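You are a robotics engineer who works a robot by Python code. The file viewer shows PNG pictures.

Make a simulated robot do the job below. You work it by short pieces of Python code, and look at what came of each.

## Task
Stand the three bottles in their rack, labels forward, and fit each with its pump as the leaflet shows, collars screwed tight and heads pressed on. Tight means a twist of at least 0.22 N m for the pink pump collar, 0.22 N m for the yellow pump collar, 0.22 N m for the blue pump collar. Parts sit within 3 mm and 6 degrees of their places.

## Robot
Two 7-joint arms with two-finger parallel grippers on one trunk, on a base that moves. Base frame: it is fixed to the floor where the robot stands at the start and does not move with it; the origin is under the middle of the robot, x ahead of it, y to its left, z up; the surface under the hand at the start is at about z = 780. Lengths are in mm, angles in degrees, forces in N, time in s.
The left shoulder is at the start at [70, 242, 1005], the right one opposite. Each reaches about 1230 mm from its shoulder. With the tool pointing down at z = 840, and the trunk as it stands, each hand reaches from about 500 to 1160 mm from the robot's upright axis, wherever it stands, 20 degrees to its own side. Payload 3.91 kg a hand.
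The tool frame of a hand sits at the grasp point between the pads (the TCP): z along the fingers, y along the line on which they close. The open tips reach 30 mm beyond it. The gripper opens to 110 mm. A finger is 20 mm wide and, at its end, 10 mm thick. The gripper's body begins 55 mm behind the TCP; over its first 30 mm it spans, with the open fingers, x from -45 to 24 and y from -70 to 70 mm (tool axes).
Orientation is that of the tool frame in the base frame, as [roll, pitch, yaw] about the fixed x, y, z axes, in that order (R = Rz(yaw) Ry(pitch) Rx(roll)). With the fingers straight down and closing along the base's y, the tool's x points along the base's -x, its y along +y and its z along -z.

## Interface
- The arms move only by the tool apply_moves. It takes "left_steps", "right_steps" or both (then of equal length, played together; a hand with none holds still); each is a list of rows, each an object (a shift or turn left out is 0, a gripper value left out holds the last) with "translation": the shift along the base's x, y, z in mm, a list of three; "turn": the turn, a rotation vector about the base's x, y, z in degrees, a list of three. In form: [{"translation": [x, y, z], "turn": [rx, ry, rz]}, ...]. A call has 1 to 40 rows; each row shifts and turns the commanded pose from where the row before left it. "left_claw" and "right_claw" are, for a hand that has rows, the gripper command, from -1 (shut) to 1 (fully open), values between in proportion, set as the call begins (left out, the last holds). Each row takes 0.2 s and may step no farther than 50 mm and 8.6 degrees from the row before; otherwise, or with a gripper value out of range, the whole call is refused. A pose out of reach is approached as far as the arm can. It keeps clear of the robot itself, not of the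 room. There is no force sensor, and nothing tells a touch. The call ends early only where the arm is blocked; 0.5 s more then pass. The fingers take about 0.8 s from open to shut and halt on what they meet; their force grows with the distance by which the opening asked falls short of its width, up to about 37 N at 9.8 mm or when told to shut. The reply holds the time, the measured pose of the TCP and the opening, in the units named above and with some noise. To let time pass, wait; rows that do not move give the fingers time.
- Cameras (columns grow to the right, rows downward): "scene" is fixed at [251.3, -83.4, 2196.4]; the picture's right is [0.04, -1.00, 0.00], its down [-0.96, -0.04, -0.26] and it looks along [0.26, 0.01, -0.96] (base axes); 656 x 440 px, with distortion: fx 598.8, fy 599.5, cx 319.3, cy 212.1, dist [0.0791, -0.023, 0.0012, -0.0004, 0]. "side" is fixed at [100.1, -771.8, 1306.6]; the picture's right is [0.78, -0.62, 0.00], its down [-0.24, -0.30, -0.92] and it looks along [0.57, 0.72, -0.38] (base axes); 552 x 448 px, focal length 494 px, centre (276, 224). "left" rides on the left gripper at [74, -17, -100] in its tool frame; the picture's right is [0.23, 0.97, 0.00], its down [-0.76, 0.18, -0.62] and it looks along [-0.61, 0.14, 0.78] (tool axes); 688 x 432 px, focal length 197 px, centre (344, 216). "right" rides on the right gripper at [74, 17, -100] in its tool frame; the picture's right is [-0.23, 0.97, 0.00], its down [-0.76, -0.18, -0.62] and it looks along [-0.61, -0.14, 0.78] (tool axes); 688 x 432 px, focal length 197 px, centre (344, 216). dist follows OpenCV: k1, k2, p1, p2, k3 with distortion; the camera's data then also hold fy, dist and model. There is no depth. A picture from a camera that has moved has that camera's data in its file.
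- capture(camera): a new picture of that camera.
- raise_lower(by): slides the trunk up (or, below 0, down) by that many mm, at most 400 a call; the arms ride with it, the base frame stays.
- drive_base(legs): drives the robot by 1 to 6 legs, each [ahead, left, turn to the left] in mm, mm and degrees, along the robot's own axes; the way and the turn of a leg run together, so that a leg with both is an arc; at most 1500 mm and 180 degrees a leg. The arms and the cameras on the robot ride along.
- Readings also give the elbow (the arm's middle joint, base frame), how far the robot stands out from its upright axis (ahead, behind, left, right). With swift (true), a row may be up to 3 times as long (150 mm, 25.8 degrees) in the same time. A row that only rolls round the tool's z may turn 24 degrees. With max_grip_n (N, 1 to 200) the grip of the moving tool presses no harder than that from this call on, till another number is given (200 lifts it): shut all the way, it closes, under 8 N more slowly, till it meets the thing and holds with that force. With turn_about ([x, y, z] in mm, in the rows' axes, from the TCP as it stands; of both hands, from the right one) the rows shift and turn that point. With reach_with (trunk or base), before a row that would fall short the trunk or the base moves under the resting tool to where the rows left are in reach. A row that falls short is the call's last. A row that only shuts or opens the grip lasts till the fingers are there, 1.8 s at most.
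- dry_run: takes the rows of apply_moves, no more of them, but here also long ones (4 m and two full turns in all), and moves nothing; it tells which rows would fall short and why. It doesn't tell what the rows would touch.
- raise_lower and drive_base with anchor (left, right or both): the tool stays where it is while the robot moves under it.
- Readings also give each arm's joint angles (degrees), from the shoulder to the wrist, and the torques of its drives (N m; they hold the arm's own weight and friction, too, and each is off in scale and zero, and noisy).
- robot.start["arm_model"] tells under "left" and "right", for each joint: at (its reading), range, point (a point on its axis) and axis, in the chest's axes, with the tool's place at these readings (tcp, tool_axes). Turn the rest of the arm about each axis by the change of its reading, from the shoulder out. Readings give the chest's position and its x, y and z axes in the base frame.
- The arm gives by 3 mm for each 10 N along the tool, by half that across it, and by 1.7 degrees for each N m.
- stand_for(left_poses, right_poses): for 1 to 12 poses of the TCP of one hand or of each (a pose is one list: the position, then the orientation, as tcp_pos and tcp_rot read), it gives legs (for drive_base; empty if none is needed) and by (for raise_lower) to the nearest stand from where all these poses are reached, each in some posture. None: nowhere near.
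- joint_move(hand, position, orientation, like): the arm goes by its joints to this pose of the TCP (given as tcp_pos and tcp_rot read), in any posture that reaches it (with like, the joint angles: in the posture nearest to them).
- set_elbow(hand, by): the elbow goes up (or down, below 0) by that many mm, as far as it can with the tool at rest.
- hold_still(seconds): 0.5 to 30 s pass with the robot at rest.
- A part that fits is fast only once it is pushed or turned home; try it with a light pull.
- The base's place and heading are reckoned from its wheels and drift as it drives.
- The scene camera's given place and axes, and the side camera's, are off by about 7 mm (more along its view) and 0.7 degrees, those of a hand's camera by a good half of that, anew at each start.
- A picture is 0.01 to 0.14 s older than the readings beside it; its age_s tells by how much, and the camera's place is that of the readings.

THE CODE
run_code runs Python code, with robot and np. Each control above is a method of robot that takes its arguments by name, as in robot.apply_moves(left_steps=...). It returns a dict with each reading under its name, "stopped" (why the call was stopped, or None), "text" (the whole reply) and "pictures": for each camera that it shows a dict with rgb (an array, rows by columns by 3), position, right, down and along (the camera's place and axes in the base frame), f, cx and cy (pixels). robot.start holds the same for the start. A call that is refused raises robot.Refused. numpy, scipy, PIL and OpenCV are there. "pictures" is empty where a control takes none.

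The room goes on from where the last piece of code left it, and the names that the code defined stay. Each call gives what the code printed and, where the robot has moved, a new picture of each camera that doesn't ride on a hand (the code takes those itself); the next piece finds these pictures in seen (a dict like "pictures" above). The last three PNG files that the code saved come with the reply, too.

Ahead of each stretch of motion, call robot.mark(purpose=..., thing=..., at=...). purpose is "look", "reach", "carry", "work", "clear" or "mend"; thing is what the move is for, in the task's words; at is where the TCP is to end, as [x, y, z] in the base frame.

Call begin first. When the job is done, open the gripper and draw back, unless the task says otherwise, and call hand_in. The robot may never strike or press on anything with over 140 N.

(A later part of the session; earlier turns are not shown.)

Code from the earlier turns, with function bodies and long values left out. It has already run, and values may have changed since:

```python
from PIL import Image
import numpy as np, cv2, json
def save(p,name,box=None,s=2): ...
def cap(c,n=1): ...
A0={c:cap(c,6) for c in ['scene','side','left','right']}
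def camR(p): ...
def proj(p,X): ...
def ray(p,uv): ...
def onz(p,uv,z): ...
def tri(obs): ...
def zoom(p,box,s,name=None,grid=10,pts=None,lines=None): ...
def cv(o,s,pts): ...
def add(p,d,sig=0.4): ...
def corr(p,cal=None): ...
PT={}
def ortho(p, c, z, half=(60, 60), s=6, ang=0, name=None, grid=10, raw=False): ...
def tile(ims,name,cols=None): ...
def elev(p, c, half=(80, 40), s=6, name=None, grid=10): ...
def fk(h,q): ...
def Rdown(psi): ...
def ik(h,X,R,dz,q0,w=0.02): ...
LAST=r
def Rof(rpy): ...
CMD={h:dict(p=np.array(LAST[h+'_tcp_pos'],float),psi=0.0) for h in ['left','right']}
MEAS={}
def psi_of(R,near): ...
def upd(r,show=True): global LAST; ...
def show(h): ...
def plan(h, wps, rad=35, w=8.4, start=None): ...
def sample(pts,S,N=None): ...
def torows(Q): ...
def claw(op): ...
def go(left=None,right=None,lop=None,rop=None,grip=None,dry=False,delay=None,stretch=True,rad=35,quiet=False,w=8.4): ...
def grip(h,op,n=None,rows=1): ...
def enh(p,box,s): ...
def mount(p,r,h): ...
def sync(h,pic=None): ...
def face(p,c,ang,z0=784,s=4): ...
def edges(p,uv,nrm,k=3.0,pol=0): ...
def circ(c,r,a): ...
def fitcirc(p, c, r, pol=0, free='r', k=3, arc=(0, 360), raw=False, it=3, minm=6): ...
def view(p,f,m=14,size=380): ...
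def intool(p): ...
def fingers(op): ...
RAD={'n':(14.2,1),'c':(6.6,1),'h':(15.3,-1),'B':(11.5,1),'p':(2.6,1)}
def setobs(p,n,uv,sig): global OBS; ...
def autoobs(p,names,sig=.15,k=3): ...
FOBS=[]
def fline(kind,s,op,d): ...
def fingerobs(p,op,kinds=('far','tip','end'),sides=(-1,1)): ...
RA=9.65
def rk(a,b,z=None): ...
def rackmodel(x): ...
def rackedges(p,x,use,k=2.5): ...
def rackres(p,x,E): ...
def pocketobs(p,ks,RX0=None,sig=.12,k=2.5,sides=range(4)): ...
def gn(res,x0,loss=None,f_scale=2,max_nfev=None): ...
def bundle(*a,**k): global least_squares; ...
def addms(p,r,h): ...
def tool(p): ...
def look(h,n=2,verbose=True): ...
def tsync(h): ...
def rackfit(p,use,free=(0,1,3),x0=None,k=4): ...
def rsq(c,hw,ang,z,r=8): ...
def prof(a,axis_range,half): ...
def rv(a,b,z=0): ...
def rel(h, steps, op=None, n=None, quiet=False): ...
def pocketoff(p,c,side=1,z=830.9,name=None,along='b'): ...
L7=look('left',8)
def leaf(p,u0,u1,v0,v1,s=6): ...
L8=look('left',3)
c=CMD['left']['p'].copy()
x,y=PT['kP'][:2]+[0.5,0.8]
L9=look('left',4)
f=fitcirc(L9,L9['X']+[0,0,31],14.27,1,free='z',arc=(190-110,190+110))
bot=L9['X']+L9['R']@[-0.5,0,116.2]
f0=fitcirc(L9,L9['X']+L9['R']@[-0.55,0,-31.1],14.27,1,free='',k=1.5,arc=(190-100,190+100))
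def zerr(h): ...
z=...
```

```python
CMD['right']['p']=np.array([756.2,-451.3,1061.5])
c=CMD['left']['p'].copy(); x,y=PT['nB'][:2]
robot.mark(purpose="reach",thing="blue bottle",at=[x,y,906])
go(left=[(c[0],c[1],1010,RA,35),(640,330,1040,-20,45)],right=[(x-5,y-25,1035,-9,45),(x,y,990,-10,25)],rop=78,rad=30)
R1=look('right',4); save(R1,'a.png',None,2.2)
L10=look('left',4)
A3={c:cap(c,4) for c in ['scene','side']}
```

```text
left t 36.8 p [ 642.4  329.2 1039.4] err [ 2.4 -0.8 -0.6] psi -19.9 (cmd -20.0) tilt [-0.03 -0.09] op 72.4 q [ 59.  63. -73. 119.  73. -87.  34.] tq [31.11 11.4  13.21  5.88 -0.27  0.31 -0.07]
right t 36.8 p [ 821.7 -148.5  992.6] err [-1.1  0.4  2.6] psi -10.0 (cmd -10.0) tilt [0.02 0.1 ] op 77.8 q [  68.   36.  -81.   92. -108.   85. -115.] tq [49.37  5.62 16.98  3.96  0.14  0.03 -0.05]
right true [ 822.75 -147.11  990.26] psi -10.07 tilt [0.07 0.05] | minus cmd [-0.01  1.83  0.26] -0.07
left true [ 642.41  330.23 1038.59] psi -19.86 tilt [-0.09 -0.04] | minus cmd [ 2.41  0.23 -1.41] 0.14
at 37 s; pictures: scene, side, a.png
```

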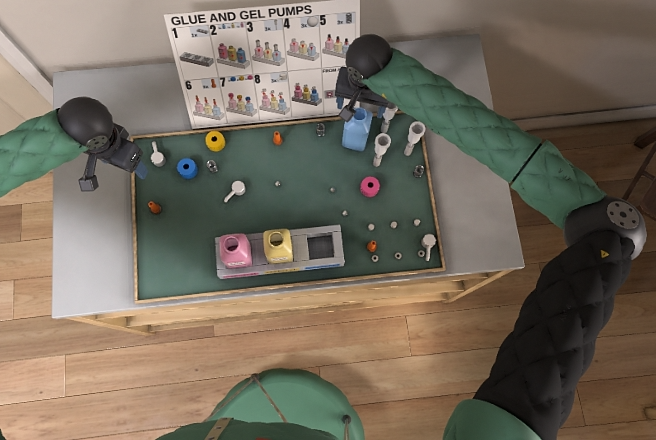

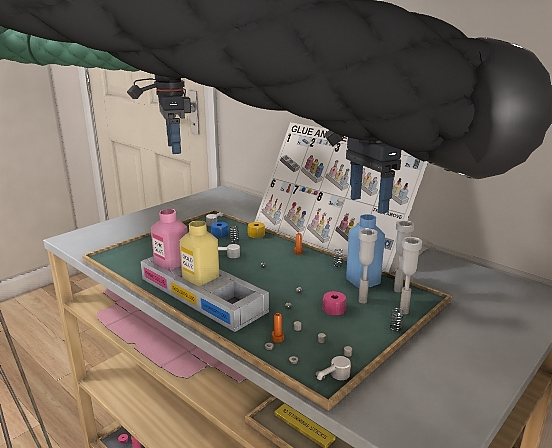

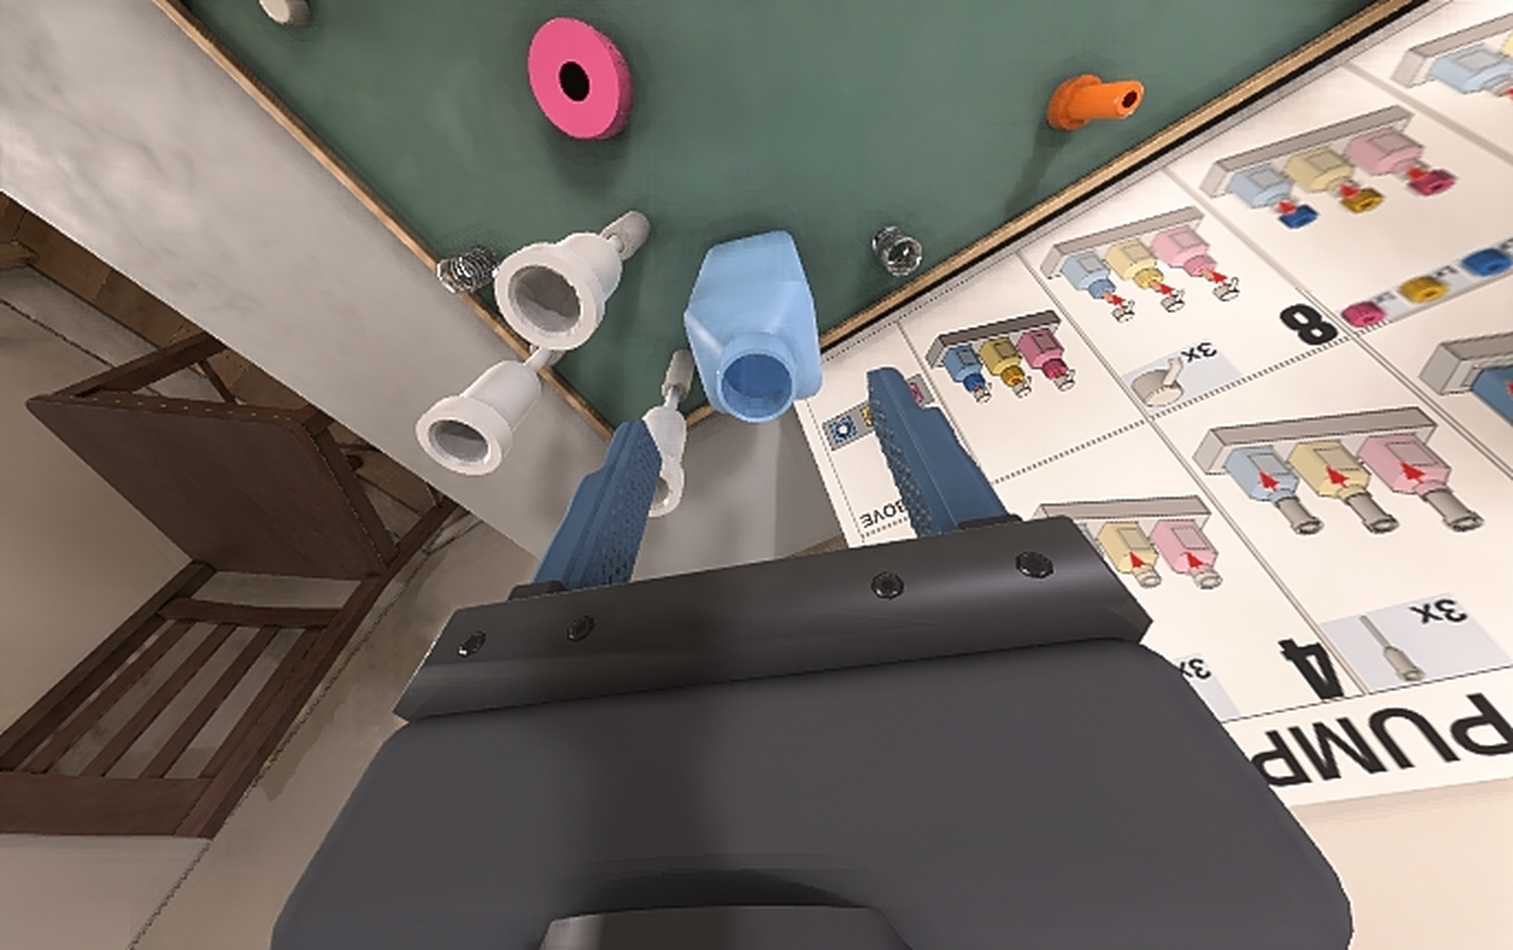

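```python
RAD['B']=(12.5,1)
ims=autoobs(R1,['cP','B1','B3','nB','pM'])+autoobs(L10,['cB','cY','hA','hB','pL','pM'])+autoobs(L7,['pM'])
tile(ims,'a.png',6)
FOBS=[o for o in FOBS if o[0]['cam']=='left']
for p,op in [(A0['right'],110),(R1,77.9)]: fingerobs(p,op)
fingerobs(L7,80.4); fingerobs(L10,72.4)
bundle(pn=(.6,.08))
tile([ortho(R1,PT['nB'],z,(45,45),8,-10,grid=5) for z in (788,902)],'b.png',2)
q=corr(intool(R1)); zoom(R1,(230,140,470,280),6,'c.png',lines=[proj(q,l) for l in fingers(77.9)])
```

```text
right cP [2.1 0.3 0. ] 6.92 0.07 72
right B1 [0.7 0.8 0. ] 11.81 0.27 72
right B3 [0.6 2.1 0. ] 11.69 0.28 72
right nB [1.2 0.3 0. ] 14.26 0.06 72
right pM [ 0.7 -0.6  0. ] 2.79 0.04 72
left cB [-0.   1.9  0. ] 5.85 0.04 72
left cY [-0.   3.1  0. ] 5.56 0.07 72
left hA [-0.1  1.6  0. ] 15.44 0.07 69
left hB [0.5 2.4 0. ] 15.29 0.12 72
left pL [0.8 1.8 0. ] 2.41 0.06 72
left pM [-0.1  2.9  0. ] 2.59 0.09 72
left pM [2.5 0.7 0. ] 2.72 0.05 72
right 110 -1 far -0.75 0.15 15
right 110 -1 tip -1.71 0.53 15
right 110 -1 end -0.31 1.4 15
right 110 1 far -1.57 0.26 15
right 110 1 tip -0.55 0.24 15
right 110 1 end -1.42 0.55 15
right 77.9 -1 far -1.37 1.15 15
right 77.9 -1 tip -2.11 0.13 15
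right 77.9 -1 end 1.85 0.57 14
right 77.9 1 far -1.3 0.28 15
right 77.9 1 tip -0.85 0.34 15
right 77.9 1 end -2.0 0.2 15
left 80.4 -1 far -1.52 0.49 12
left 80.4 -1 tip -1.42 0.26 14
left 80.4 -1 end 0.57 0.19 12
left 80.4 1 far 1.52 0.47 14
left 80.4 1 tip 3.25 0.06 15
left 80.4 1 end -0.41 0.75 13
left 72.4 -1 far -1.47 1.34 15
left 72.4 -1 tip -0.48 1.44 11
left 72.4 -1 end 0.21 0.19 15
left 72.4 1 far 1.63 0.13 15
left 72.4 1 tip 1.4 0.1 15
left 72.4 1 end -0.46 0.3 15
scene [ 1.2  -2.11 15.75 -0.23  0.07 -1.07] [2.61 2.62 1.48 0.11 0.1  0.06]
side [-0.65  0.13  6.18  0.1  -0.33 -0.24] [1.63 1.69 1.31 0.09 0.08 0.07]
left [-1.22  0.83 -0.62 -0.34  0.37 -0.24] [0.21 0.26 0.69 0.07 0.07 0.06]
right [-0.34 -1.73 -7.89 -0.23  0.    0.11] [0.34 0.44 0.84 0.14 0.11 0.08]
finger [0.99 0.2 ]
B1 [ 762.3 -203.   937.6] [0.5 0.5 0.8]
B2 [ 851.  -218.2  937.7] [0.6 0.6 0.8]
B3 [ 795.3 -278.4  937.7] [0.6 0.5 0.8]
b1 [693.2  34.8 794.9] [0.6 0.7 1. ]
b2 [686.2 -98.4 794.9] [0.9 0.9 1. ]
b3 [ 629.5 -131.6  794.9] [0.9 0.9 1. ]
cB [715.6 255.2 814.6] [0.3 0.3 0.8]
cP [ 697.5 -188.6  814.7] [0.6 0.5 0.8]
cY [790.6 195.9 814.7] [0.4 0.4 0.8]
hA [735.  328.  810.4] [0.4 0.4 0.9]
hB [674.6 127.7 810.4] [0.3 0.5 0.9]
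kB [538.8 -78.8 831. ] [0.5 0.5 0.8]
kP [507.  108.2 831. ] [0.4 0.5 0.8]
kY [522.9  14.4 831. ] [0.4 0.5 0.9]
nB [ 823.5 -147.7  935.6] [0.5 0.5 0.8]
nP [702.3 -22.8 935.6] [0.4 0.5 0.8]
nY [537.7 303.1 935.6] [0.4 0.5 0.8]
pL [611.8 319.  837.7] [0.3 0.4 0.9]
pM [805.3  43.6 837.6] [0.5 0.5 0.9]
pR [ 551.7 -198.7  837.7] [0.8 0.9 0.9]
peg1 [ 599.1 -195.6  799.9] [0.9 0.9 1.1]
peg2 [ 608.3 -249.5  799.9] [0.9 0.9 1.1]
peg3 [ 617.9 -303.7  799.9] [1.  0.9 1.1]
ring1 [ 525.5 -207.7  791.4] [0.9 0.9 1.2]
ring2 [ 534.8 -261.9  791.4] [0.9 0.9 1.2]
tFarL [791.3 406.  793. ] [0.6 0.6 1.1]
tNearL [387.2 337.2 793. ] [0.7 0.7 1.1]
pose noise [[-0.02 -0.19 -0.05 -0.1  -0.01  0.08]
 [ 0.54 -0.17  0.38  0.02 -0.03 -0.05]
 [ 0.98 -0.27 -0.31  0.03  0.03  0.  ]
 [-0.05  0.65  0.02  0.05  0.01 -0.04]
 [-0.7   0.05 -0.8  -0.02 -0.07 -0.  ]
 [-1.07 -0.06  0.62 -0.02 -0.05 -0.03]]
[] 48.764870758404854
at 37 s; pictures: a.png, b.png, c.png
```

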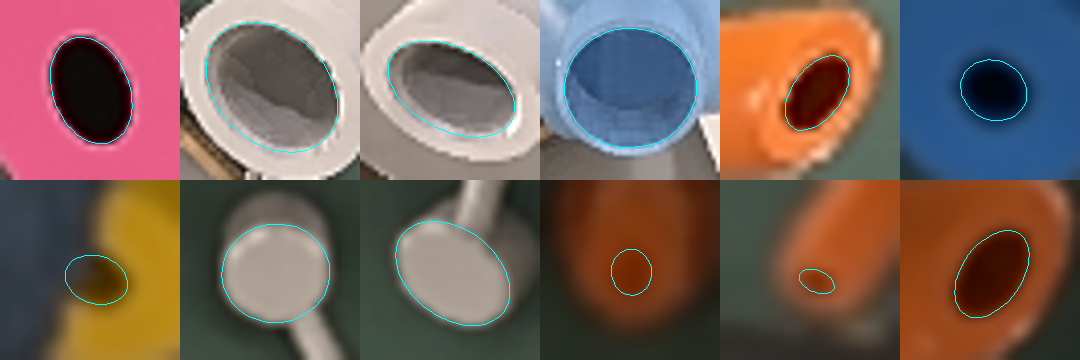

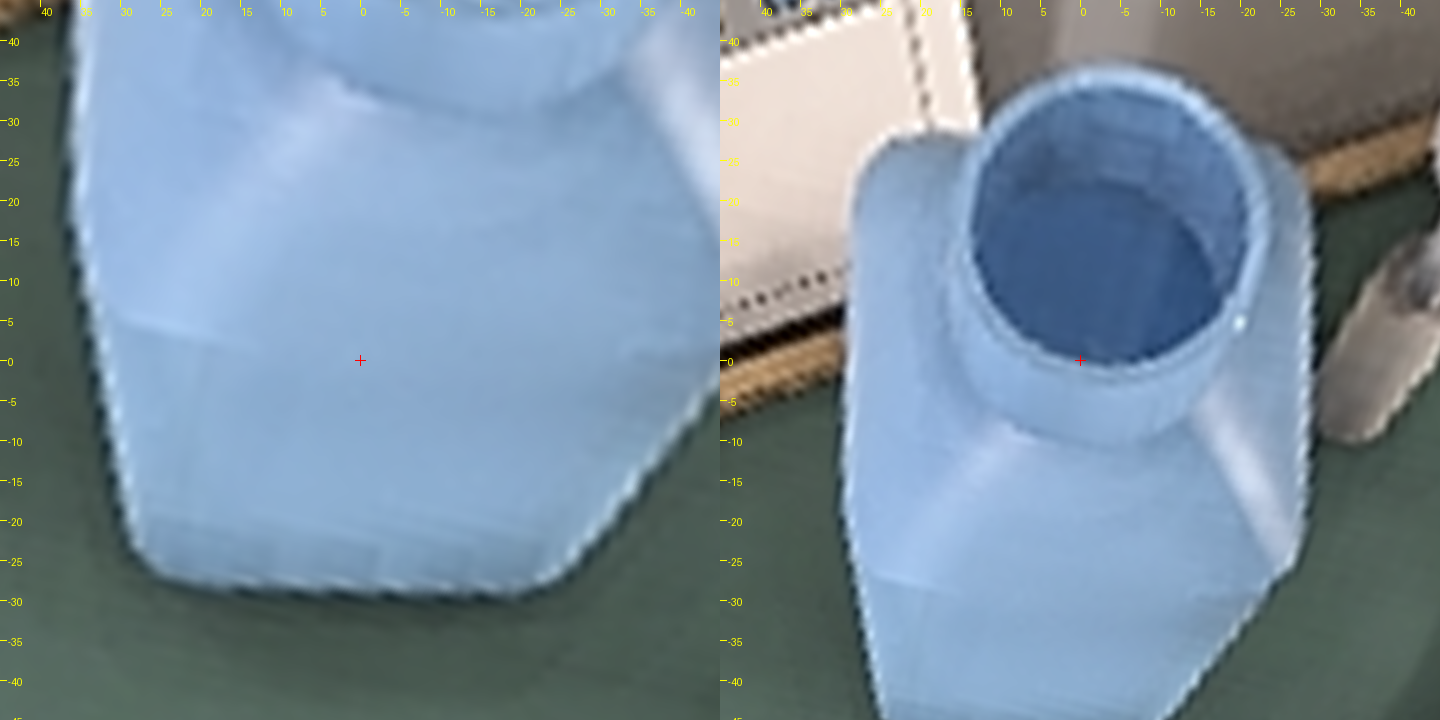

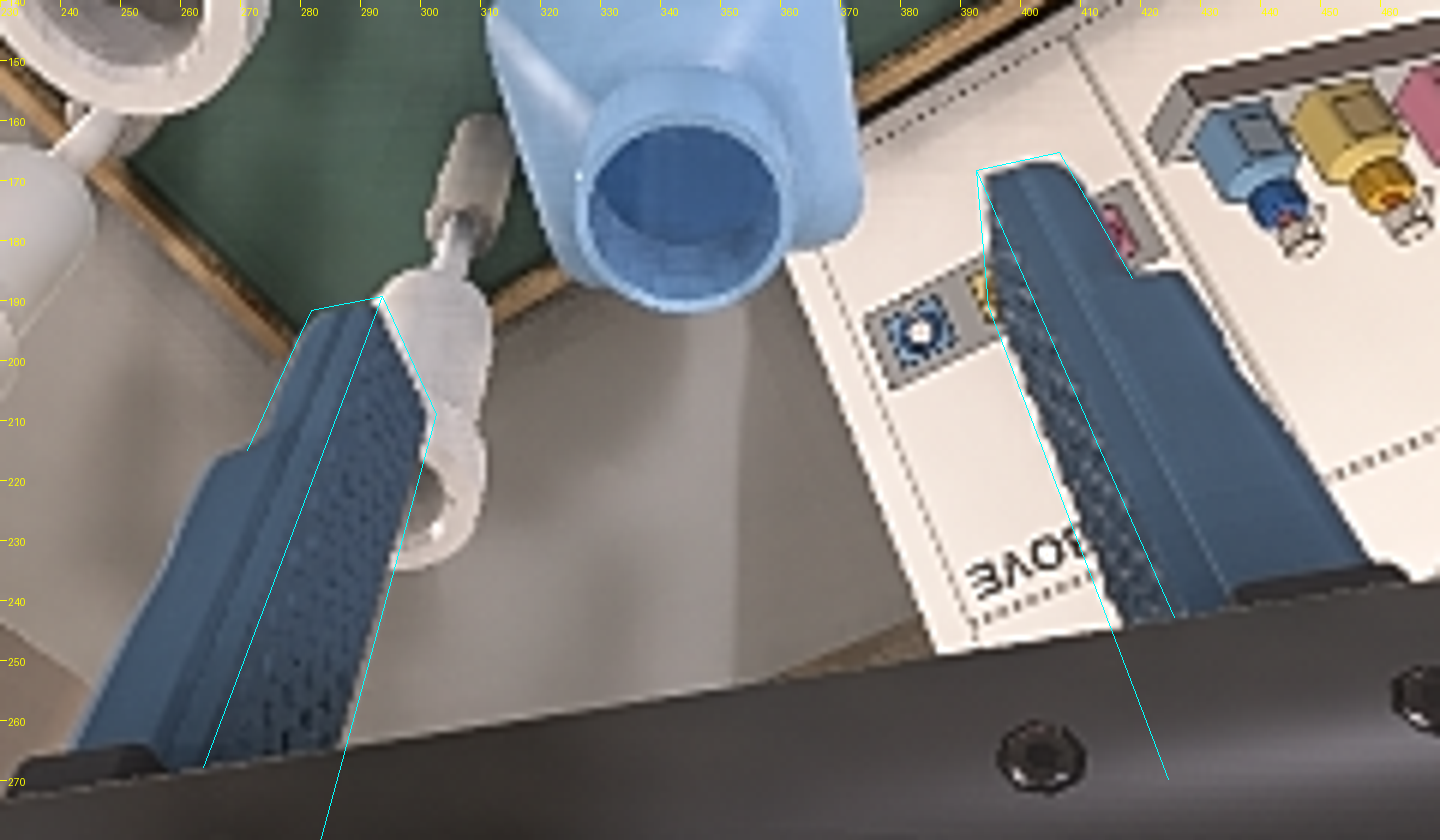

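```python
x,y=PT['nB'][:2]
go(right=[(x,y-.5,950,-12.3,28),(x,y-.5,906,-12.3,20)])
R2=look('right',3)
f=fitcirc(R2,PT['nB'],14.27,1,free='z',k=2.5,arc=(168-105,168+105)); print(f['c'],(f['c']-R2['X'])@R2['R']); ims=[view(R2,f)]
grip('right',0,22)
R3=look('right',3)
f=fitcirc(R3,f['c'],14.27,1,free='z',k=2.5,arc=(168-105,168+105)); print(f['c'],(f['c']-R3['X'])@R3['R']); ims.append(view(R3,f))
tile(ims,'a.png'); save(R3,'b.png',None,2)
```

```text
right t 38.3 p [ 822.3 -148.6  909. ] err [-1.2 -0.4  3. ] psi -12.0 (cmd -12.3) tilt [-0.22 -0.06] op 77.8 q [  64.   35.  -83.   87. -111.   80. -115.] tq [48.4   6.02 16.96  4.34  0.14  0.04  0.07]
right true [ 820.76 -146.94  909.54] psi -12.01 tilt [-0.24 -0.06] | minus cmd [-2.7   1.22  3.54] 0.29
[ 823.04185134 -146.93910157  936.37098239] [ -2.13015221   0.42778325 -26.83632184]
right t 39.6 p [ 821.3 -148.9  909.7] err [-2.2 -0.7  3.7] psi -12.6 (cmd -12.3) tilt [-0.28 -0.35] op 57.7 q [  64.   35.  -83.   87. -112.   80. -114.] tq [47.52  6.65 16.84  4.76 -0.15 -0.05  0.  ]
right true [ 821.18 -147.04  910.08] psi -12.51 tilt [-0.23 -0.28] | minus cmd [-2.28  1.12  4.08] -0.21
[ 825.43522385 -149.2556782   932.24915386] [ -4.56852481  -1.36703904 -22.17084743]
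at 40 s; pictures: scene, side, a.png, b.png
```

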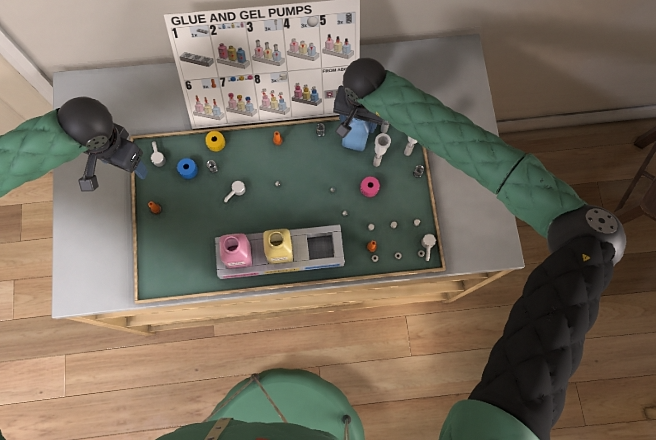

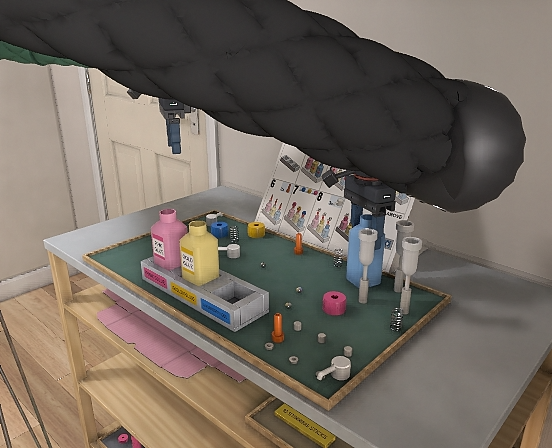

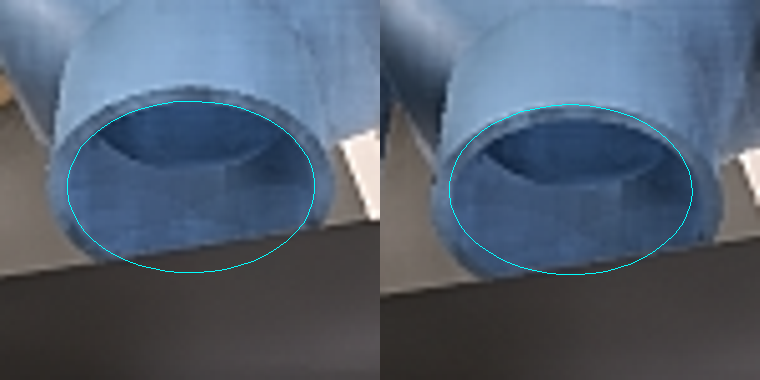

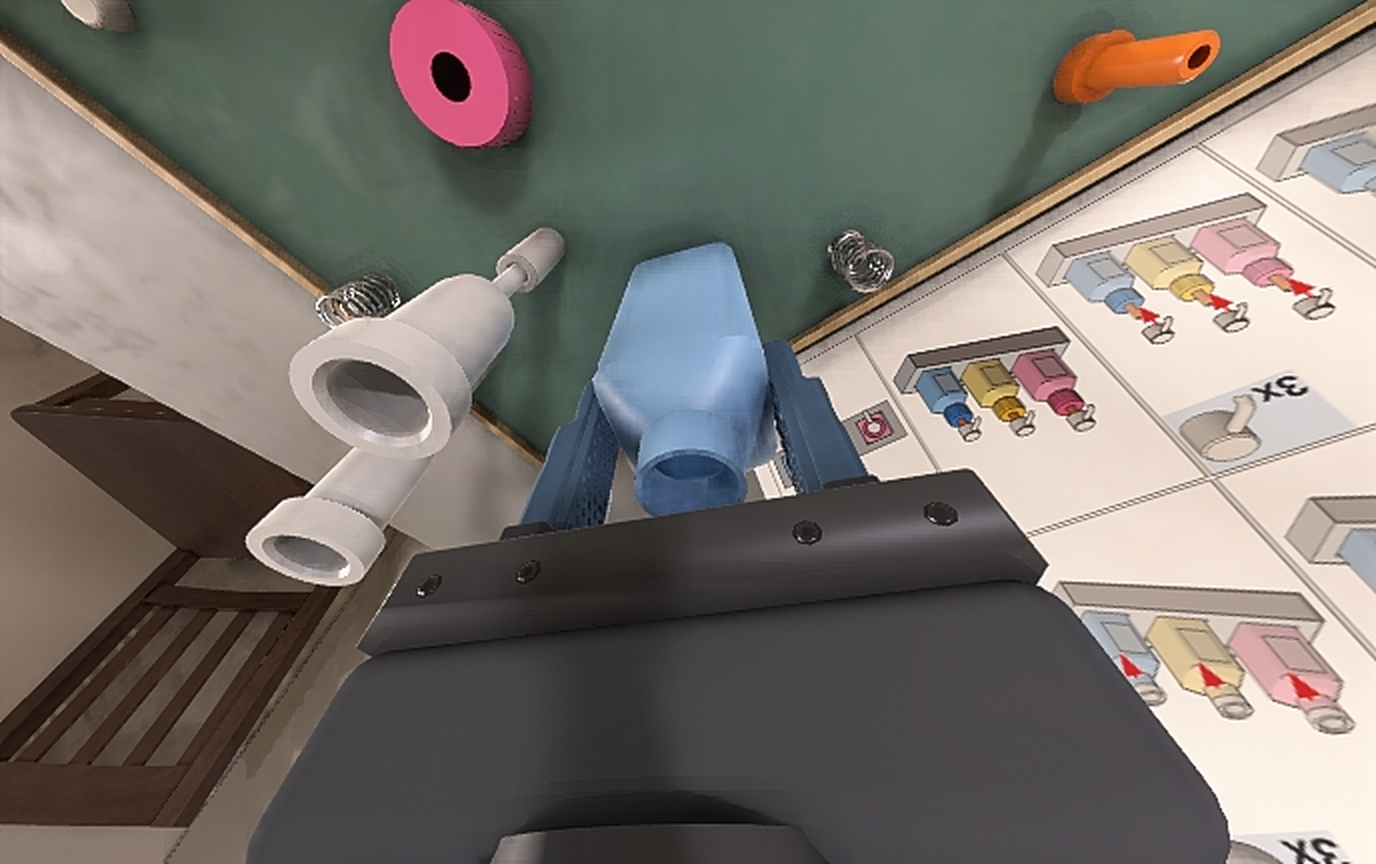

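```python
c=CMD['right']['p'].copy(); x,y=(PT['kB']+rv(2.1,0))[:2]
robot.mark(purpose="carry",thing="blue bottle",at=[x,y,917])
go(right=[(c[0],c[1],985,-12.3,30),(745,-95,992,-60,45),(640,-64,992,-145,45),(x,y,990,RA-180,35,12),(x,y,957,RA-180,14)],rad=30)
R4=look('right',4)
bot=R4['X']+R4['R']@[-2.1,0,121]; print(bot)
ortho(R4,bot,831,(70,70),10,RA,'a.png',5)
```

```text
right t 44.8 p [541.7 -76.2 959. ] err [0.8 2.2 2. ] psi -170.3 (cmd -170.3) tilt [-0.39 -0.07] op 57.7 q [  44.   39.  -70.  125. -126.   99.   67.] tq [32.86  9.83 13.08  8.48 -0.01  0.02 -0.01]
right true [539.68 -75.56 960.76] psi -170.24 tilt [-0.21 -0.2 ] | minus cmd [-1.21  2.89  3.76] 0.11
[537.16789728 -76.33968113 839.77155494]
at 45 s; pictures: scene, side, a.png
```

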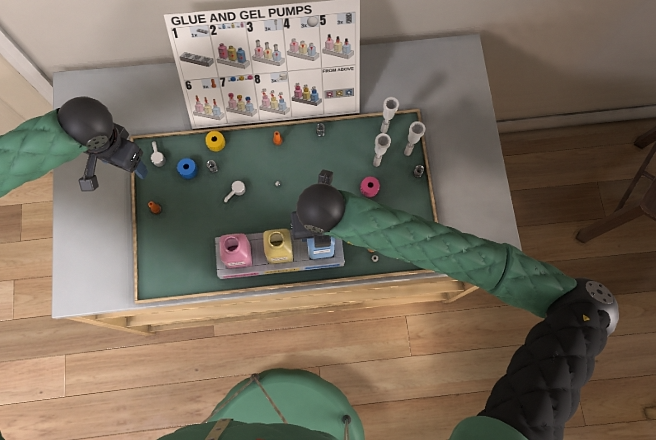

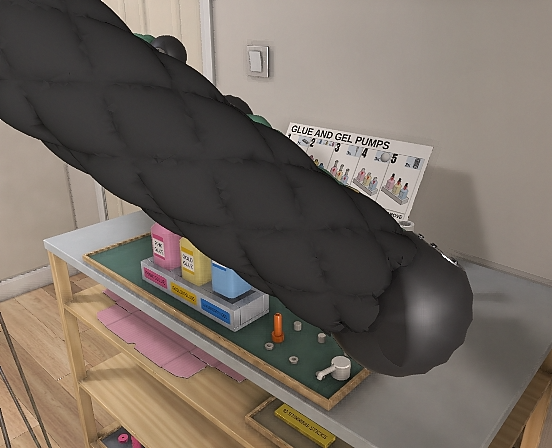

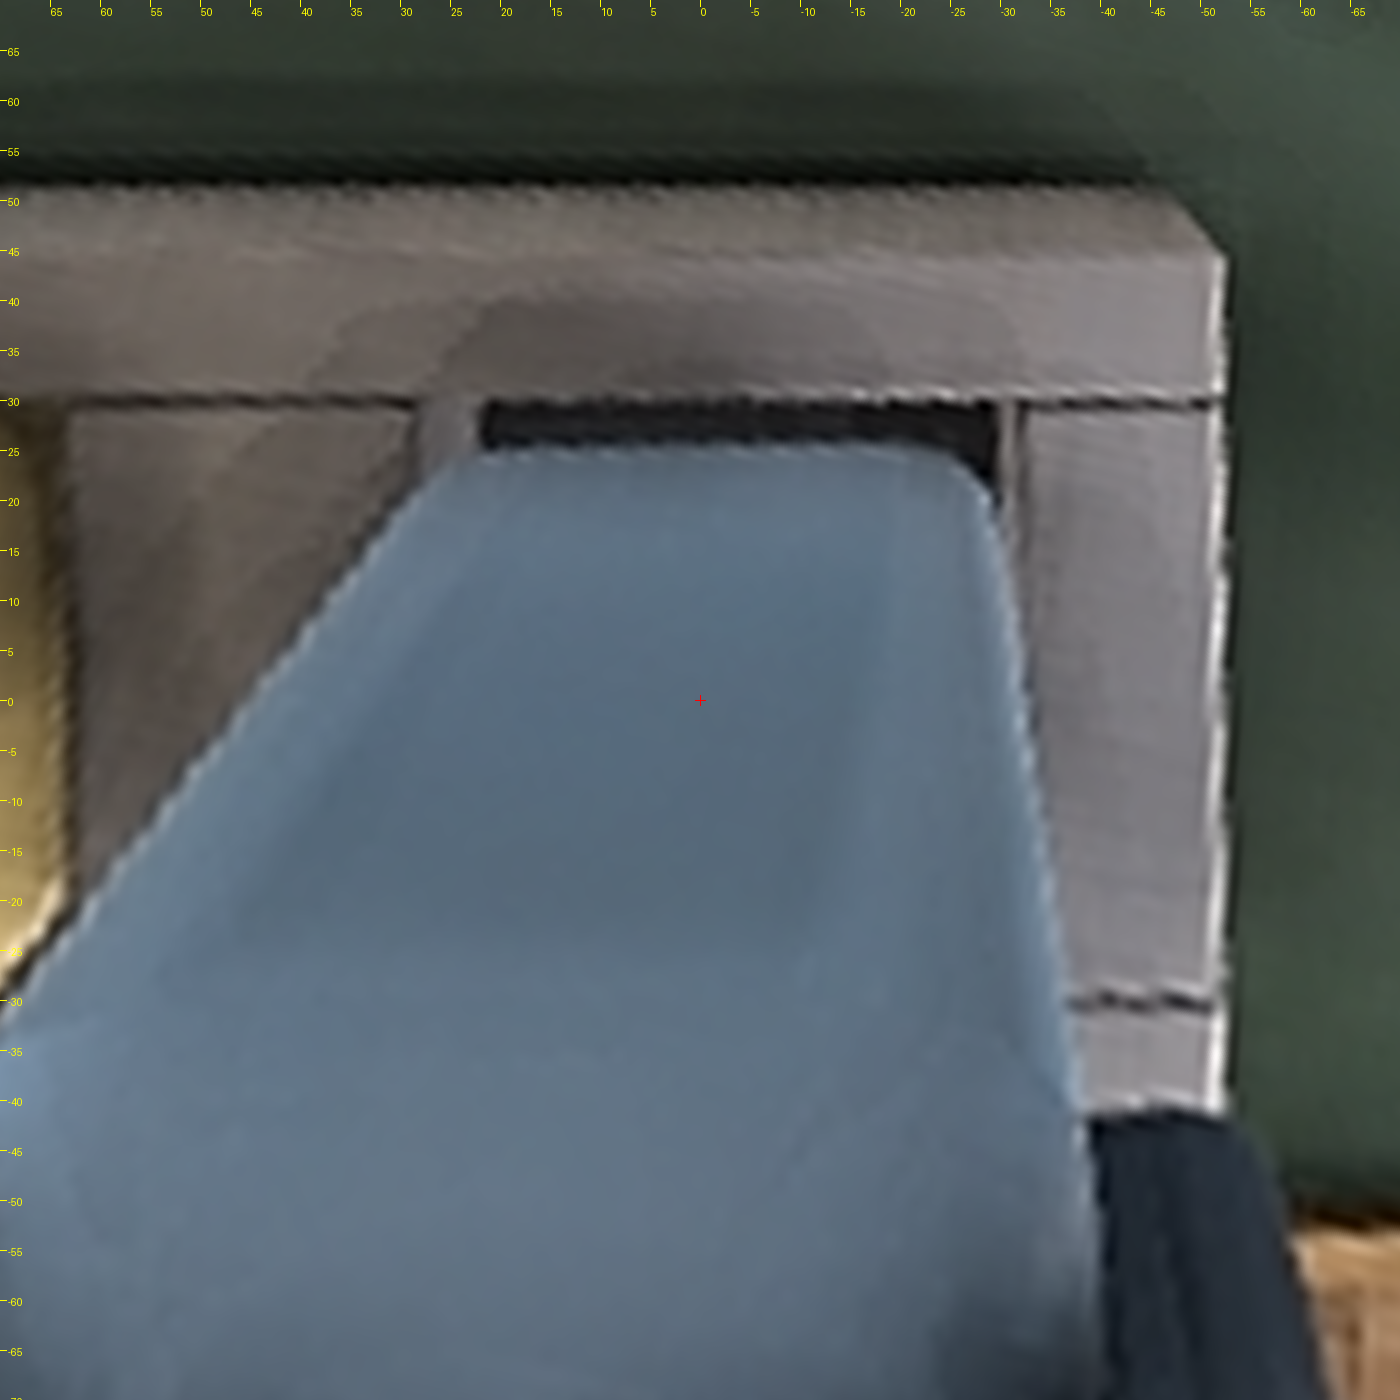

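```python
print(LAST['right_elbow'])
d=rv(1.5,-1.4,-6)
rel('right',[(*(d/2),-0.5),(*(d/2),-0.5)])
R5=look('right',4)
bot=R5['X']+R5['R']@[-2.1,0,121]; print(bot)
ortho(R5,bot,831,(60,70),11,RA,'a.png',5)
```

```text
[386.6, -553.4, 1095.6]
right t 45.6 p [541.  -77.7 953.8] err [-1.6  1.9  2.8] psi -171.3 (cmd -171.3) tilt [ 0.13 -0.18] op 57.7 q [  44.   39.  -70.  124. -126.   99.   68.] tq [34.08  9.02 13.8   7.97  0.12  0.15  0.21]
right true [539.75 -77.19 953.34] psi -171.31 tilt [ 0.18 -0.28] | minus cmd [-2.86  2.39  2.34] 0.04
[538.04546012 -78.09470171 832.33531127]
at 46 s; pictures: scene, side, a.png
```

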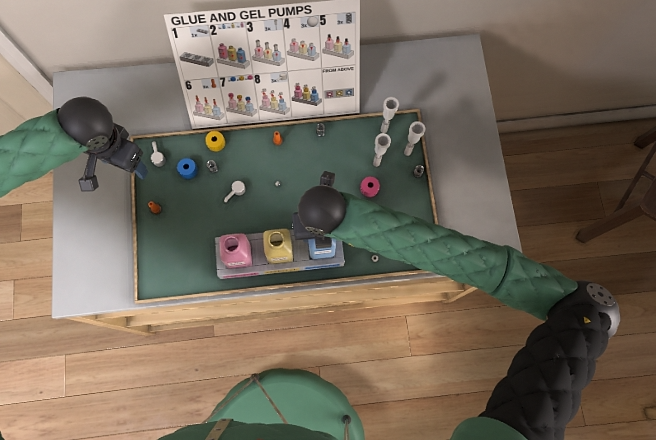

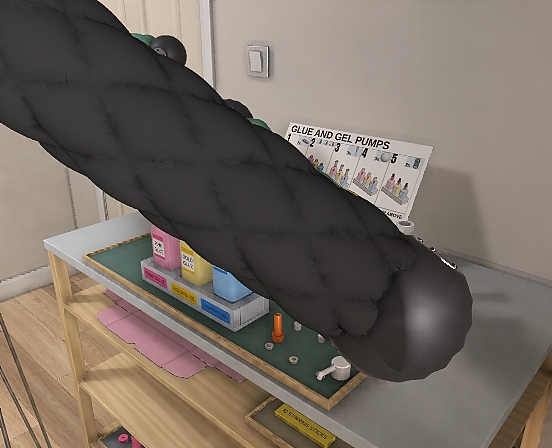

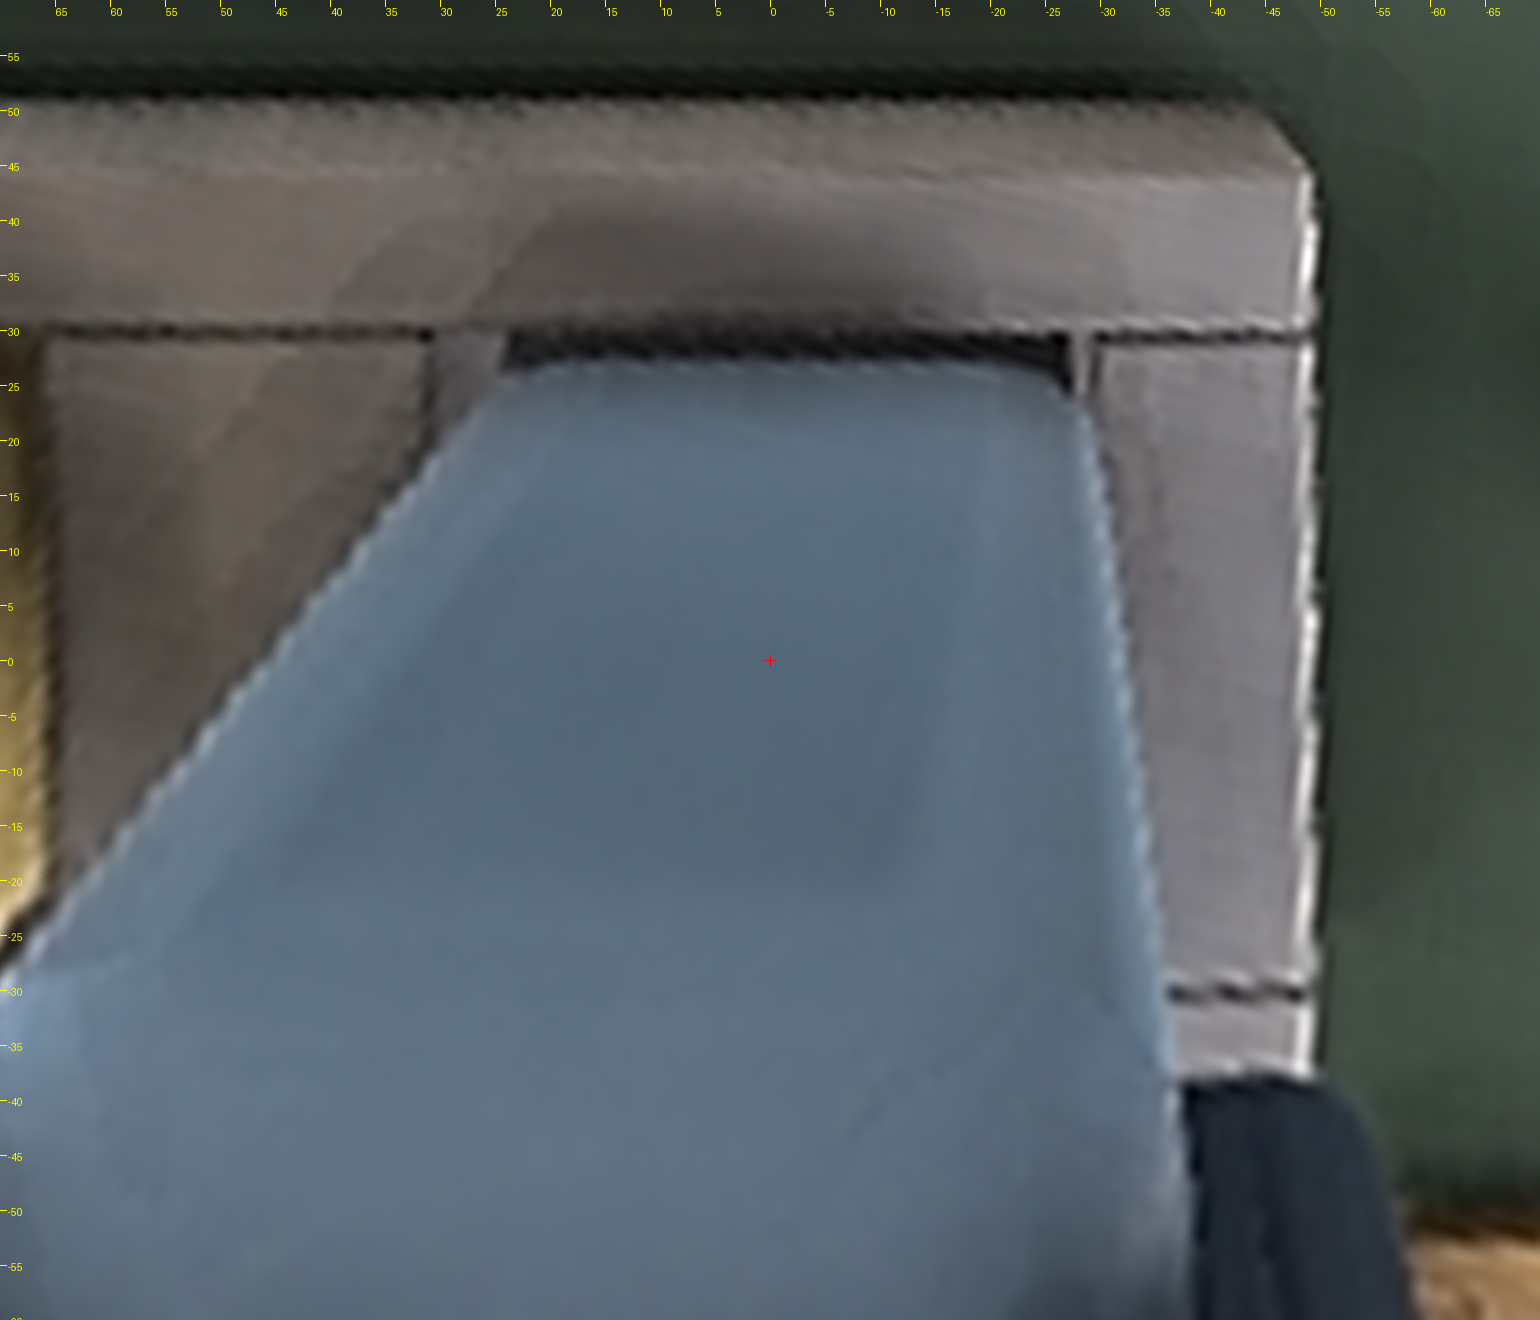

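```python
d=rv(1.3,.6,0)
rel('right',[(*d,0),(0,0,-1.5),(0,0,-2.5),(0,0,-3)])
R6=look('right',3)
bot=R6['X']+R6['R']@[-2.1,0,121]; print(bot)
ortho(R6,bot,831,(60,70),9,RA,'a.png',5)
```

```text
right t 46.9 p [541.3 -78.6 948. ] err [-2.5  0.2  4. ] psi -171.3 (cmd -171.3) tilt [ 0.02 -0.1 ] op 57.7 q [  43.   39.  -71.  124. -127.   98.   67.] tq [31.83 10.78 13.74  8.08  0.    0.18  0.06]
right true [539.6  -76.93 946.86] psi -171.22 tilt [ 0.1  -0.07] | minus cmd [-4.19  1.83  2.86] 0.13
[537.72768656 -77.40696939 825.8614841 ]
at 47 s; pictures: scene, side, a.png
```

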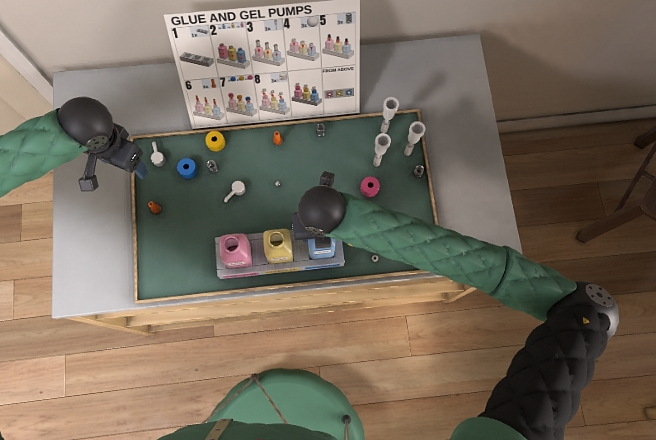

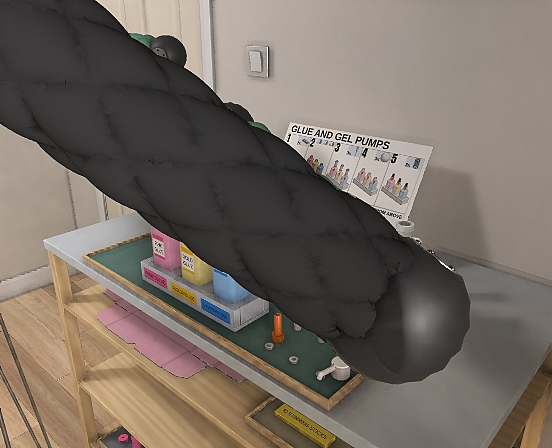

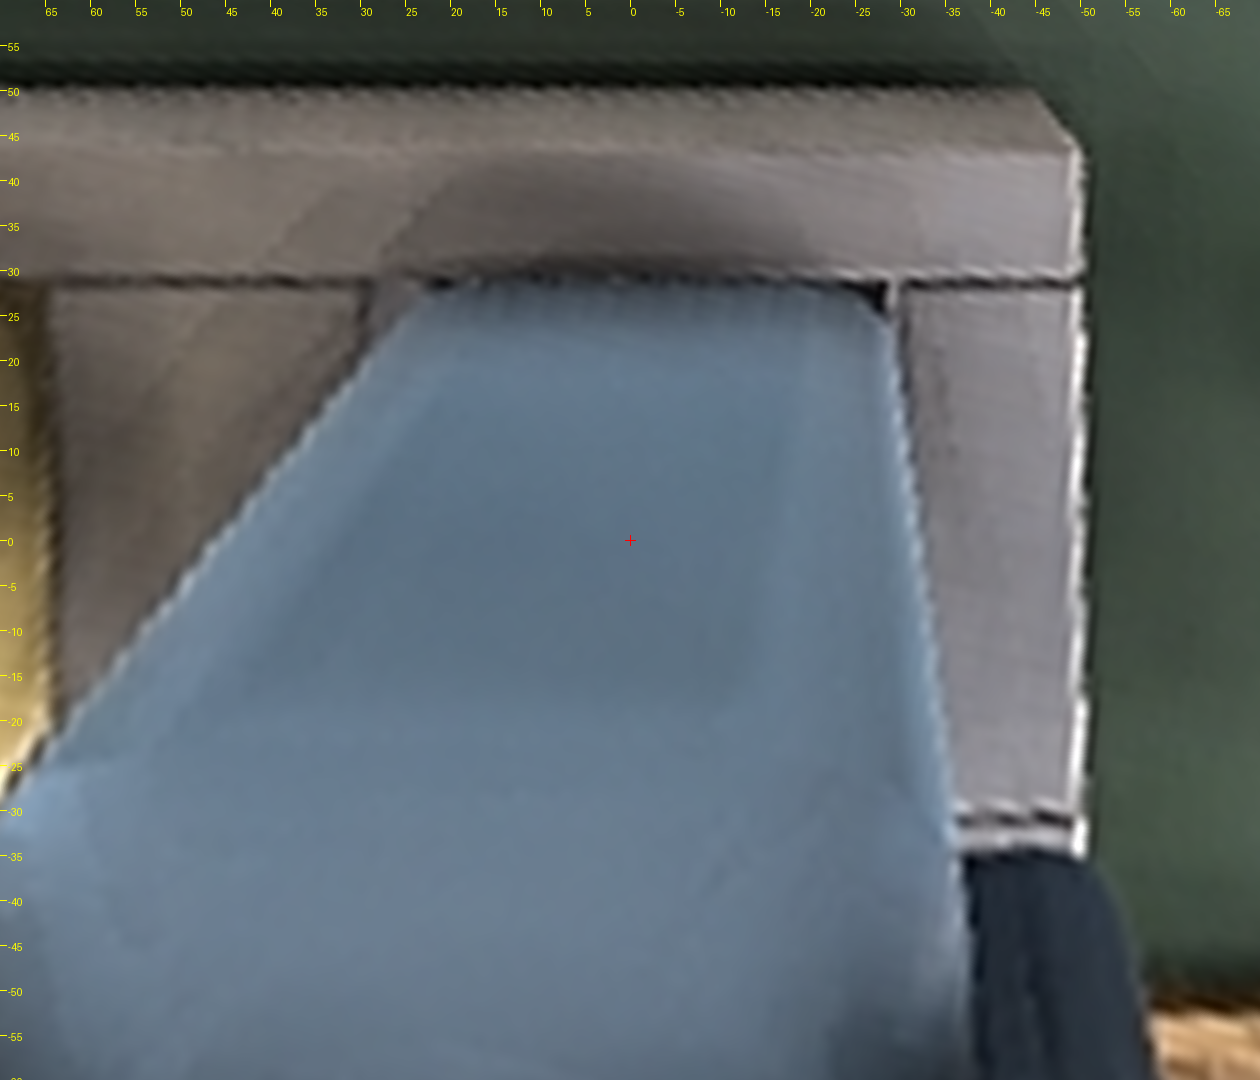

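```python
rel('right',[(0,0,-5),(0,0,-8),(0,0,-8),(0,0,-5),(0,0,-3.5),(0,0,-2)])
z=zerr('right'); print(z)
if z<919.5:
    robot.mark(purpose="clear",thing="blue bottle",at=[540,-78,1000])
    grip('right',72)
    R7=look('right',3)
    c=CMD['right']['p'].copy(); x,y=PT['B1'][:2]
    robot.mark(purpose="reach",thing="pump body",at=[x,y,957])
    go(right=[(c[0],c[1],1010,-171.3,35),(x,y,1025,-171.3,45),(x,y,983,-171.3,22)],rad=25)
    R8=look('right',4)
    tile([Image.fromarray(R7['rgb']).resize((1376,864),Image.LANCZOS)],'a.png'); save(R8,'b.png',None,2)
    A4={c:cap(c,4) for c in ['scene','side']}
```

```text
right t 48.3 p [542.1 -78.1 918.7] err [-1.7  0.7  6.2] psi -171.2 (cmd -171.3) tilt [-0.1  -0.02] op 57.7 q [  42.   39.  -72.  122. -129.   96.   66.] tq [31.69 10.62 12.76  6.89 -0.3  -0.21  0.04]
917.9244038534284
right t 48.9 p [542.1 -78.2 915.7] err [-1.7  0.6  3.2] psi -171.1 (cmd -171.3) tilt [-0.21  0.07] op 72.1 q [  42.   39.  -72.  122. -129.   96.   66.] tq [32.36  8.93 13.21  9.75 -0.04  0.2   0.1 ]
right true [542.56 -77.56 915.17] psi -171.28 tilt [-0.27  0.04] | minus cmd [-1.23  1.21  2.67] 0.07
right t 51.6 p [ 762.4 -200.8  985.2] err [0.1 2.2 2.2] psi -171.1 (cmd -171.3) tilt [-0.11  0.08] op 72.1 q [  53.   42.  -64.  101. -117.   94.   43.] tq [42.38 10.35 15.82  6.52 -0.07  0.02  0.03]
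right true [ 759.77 -199.29  984.44] psi -171.15 tilt [-0.26 -0.05] | minus cmd [-2.55  3.7   1.44] 0.15
at 52 s; pictures: scene, side, a.png, b.png
```

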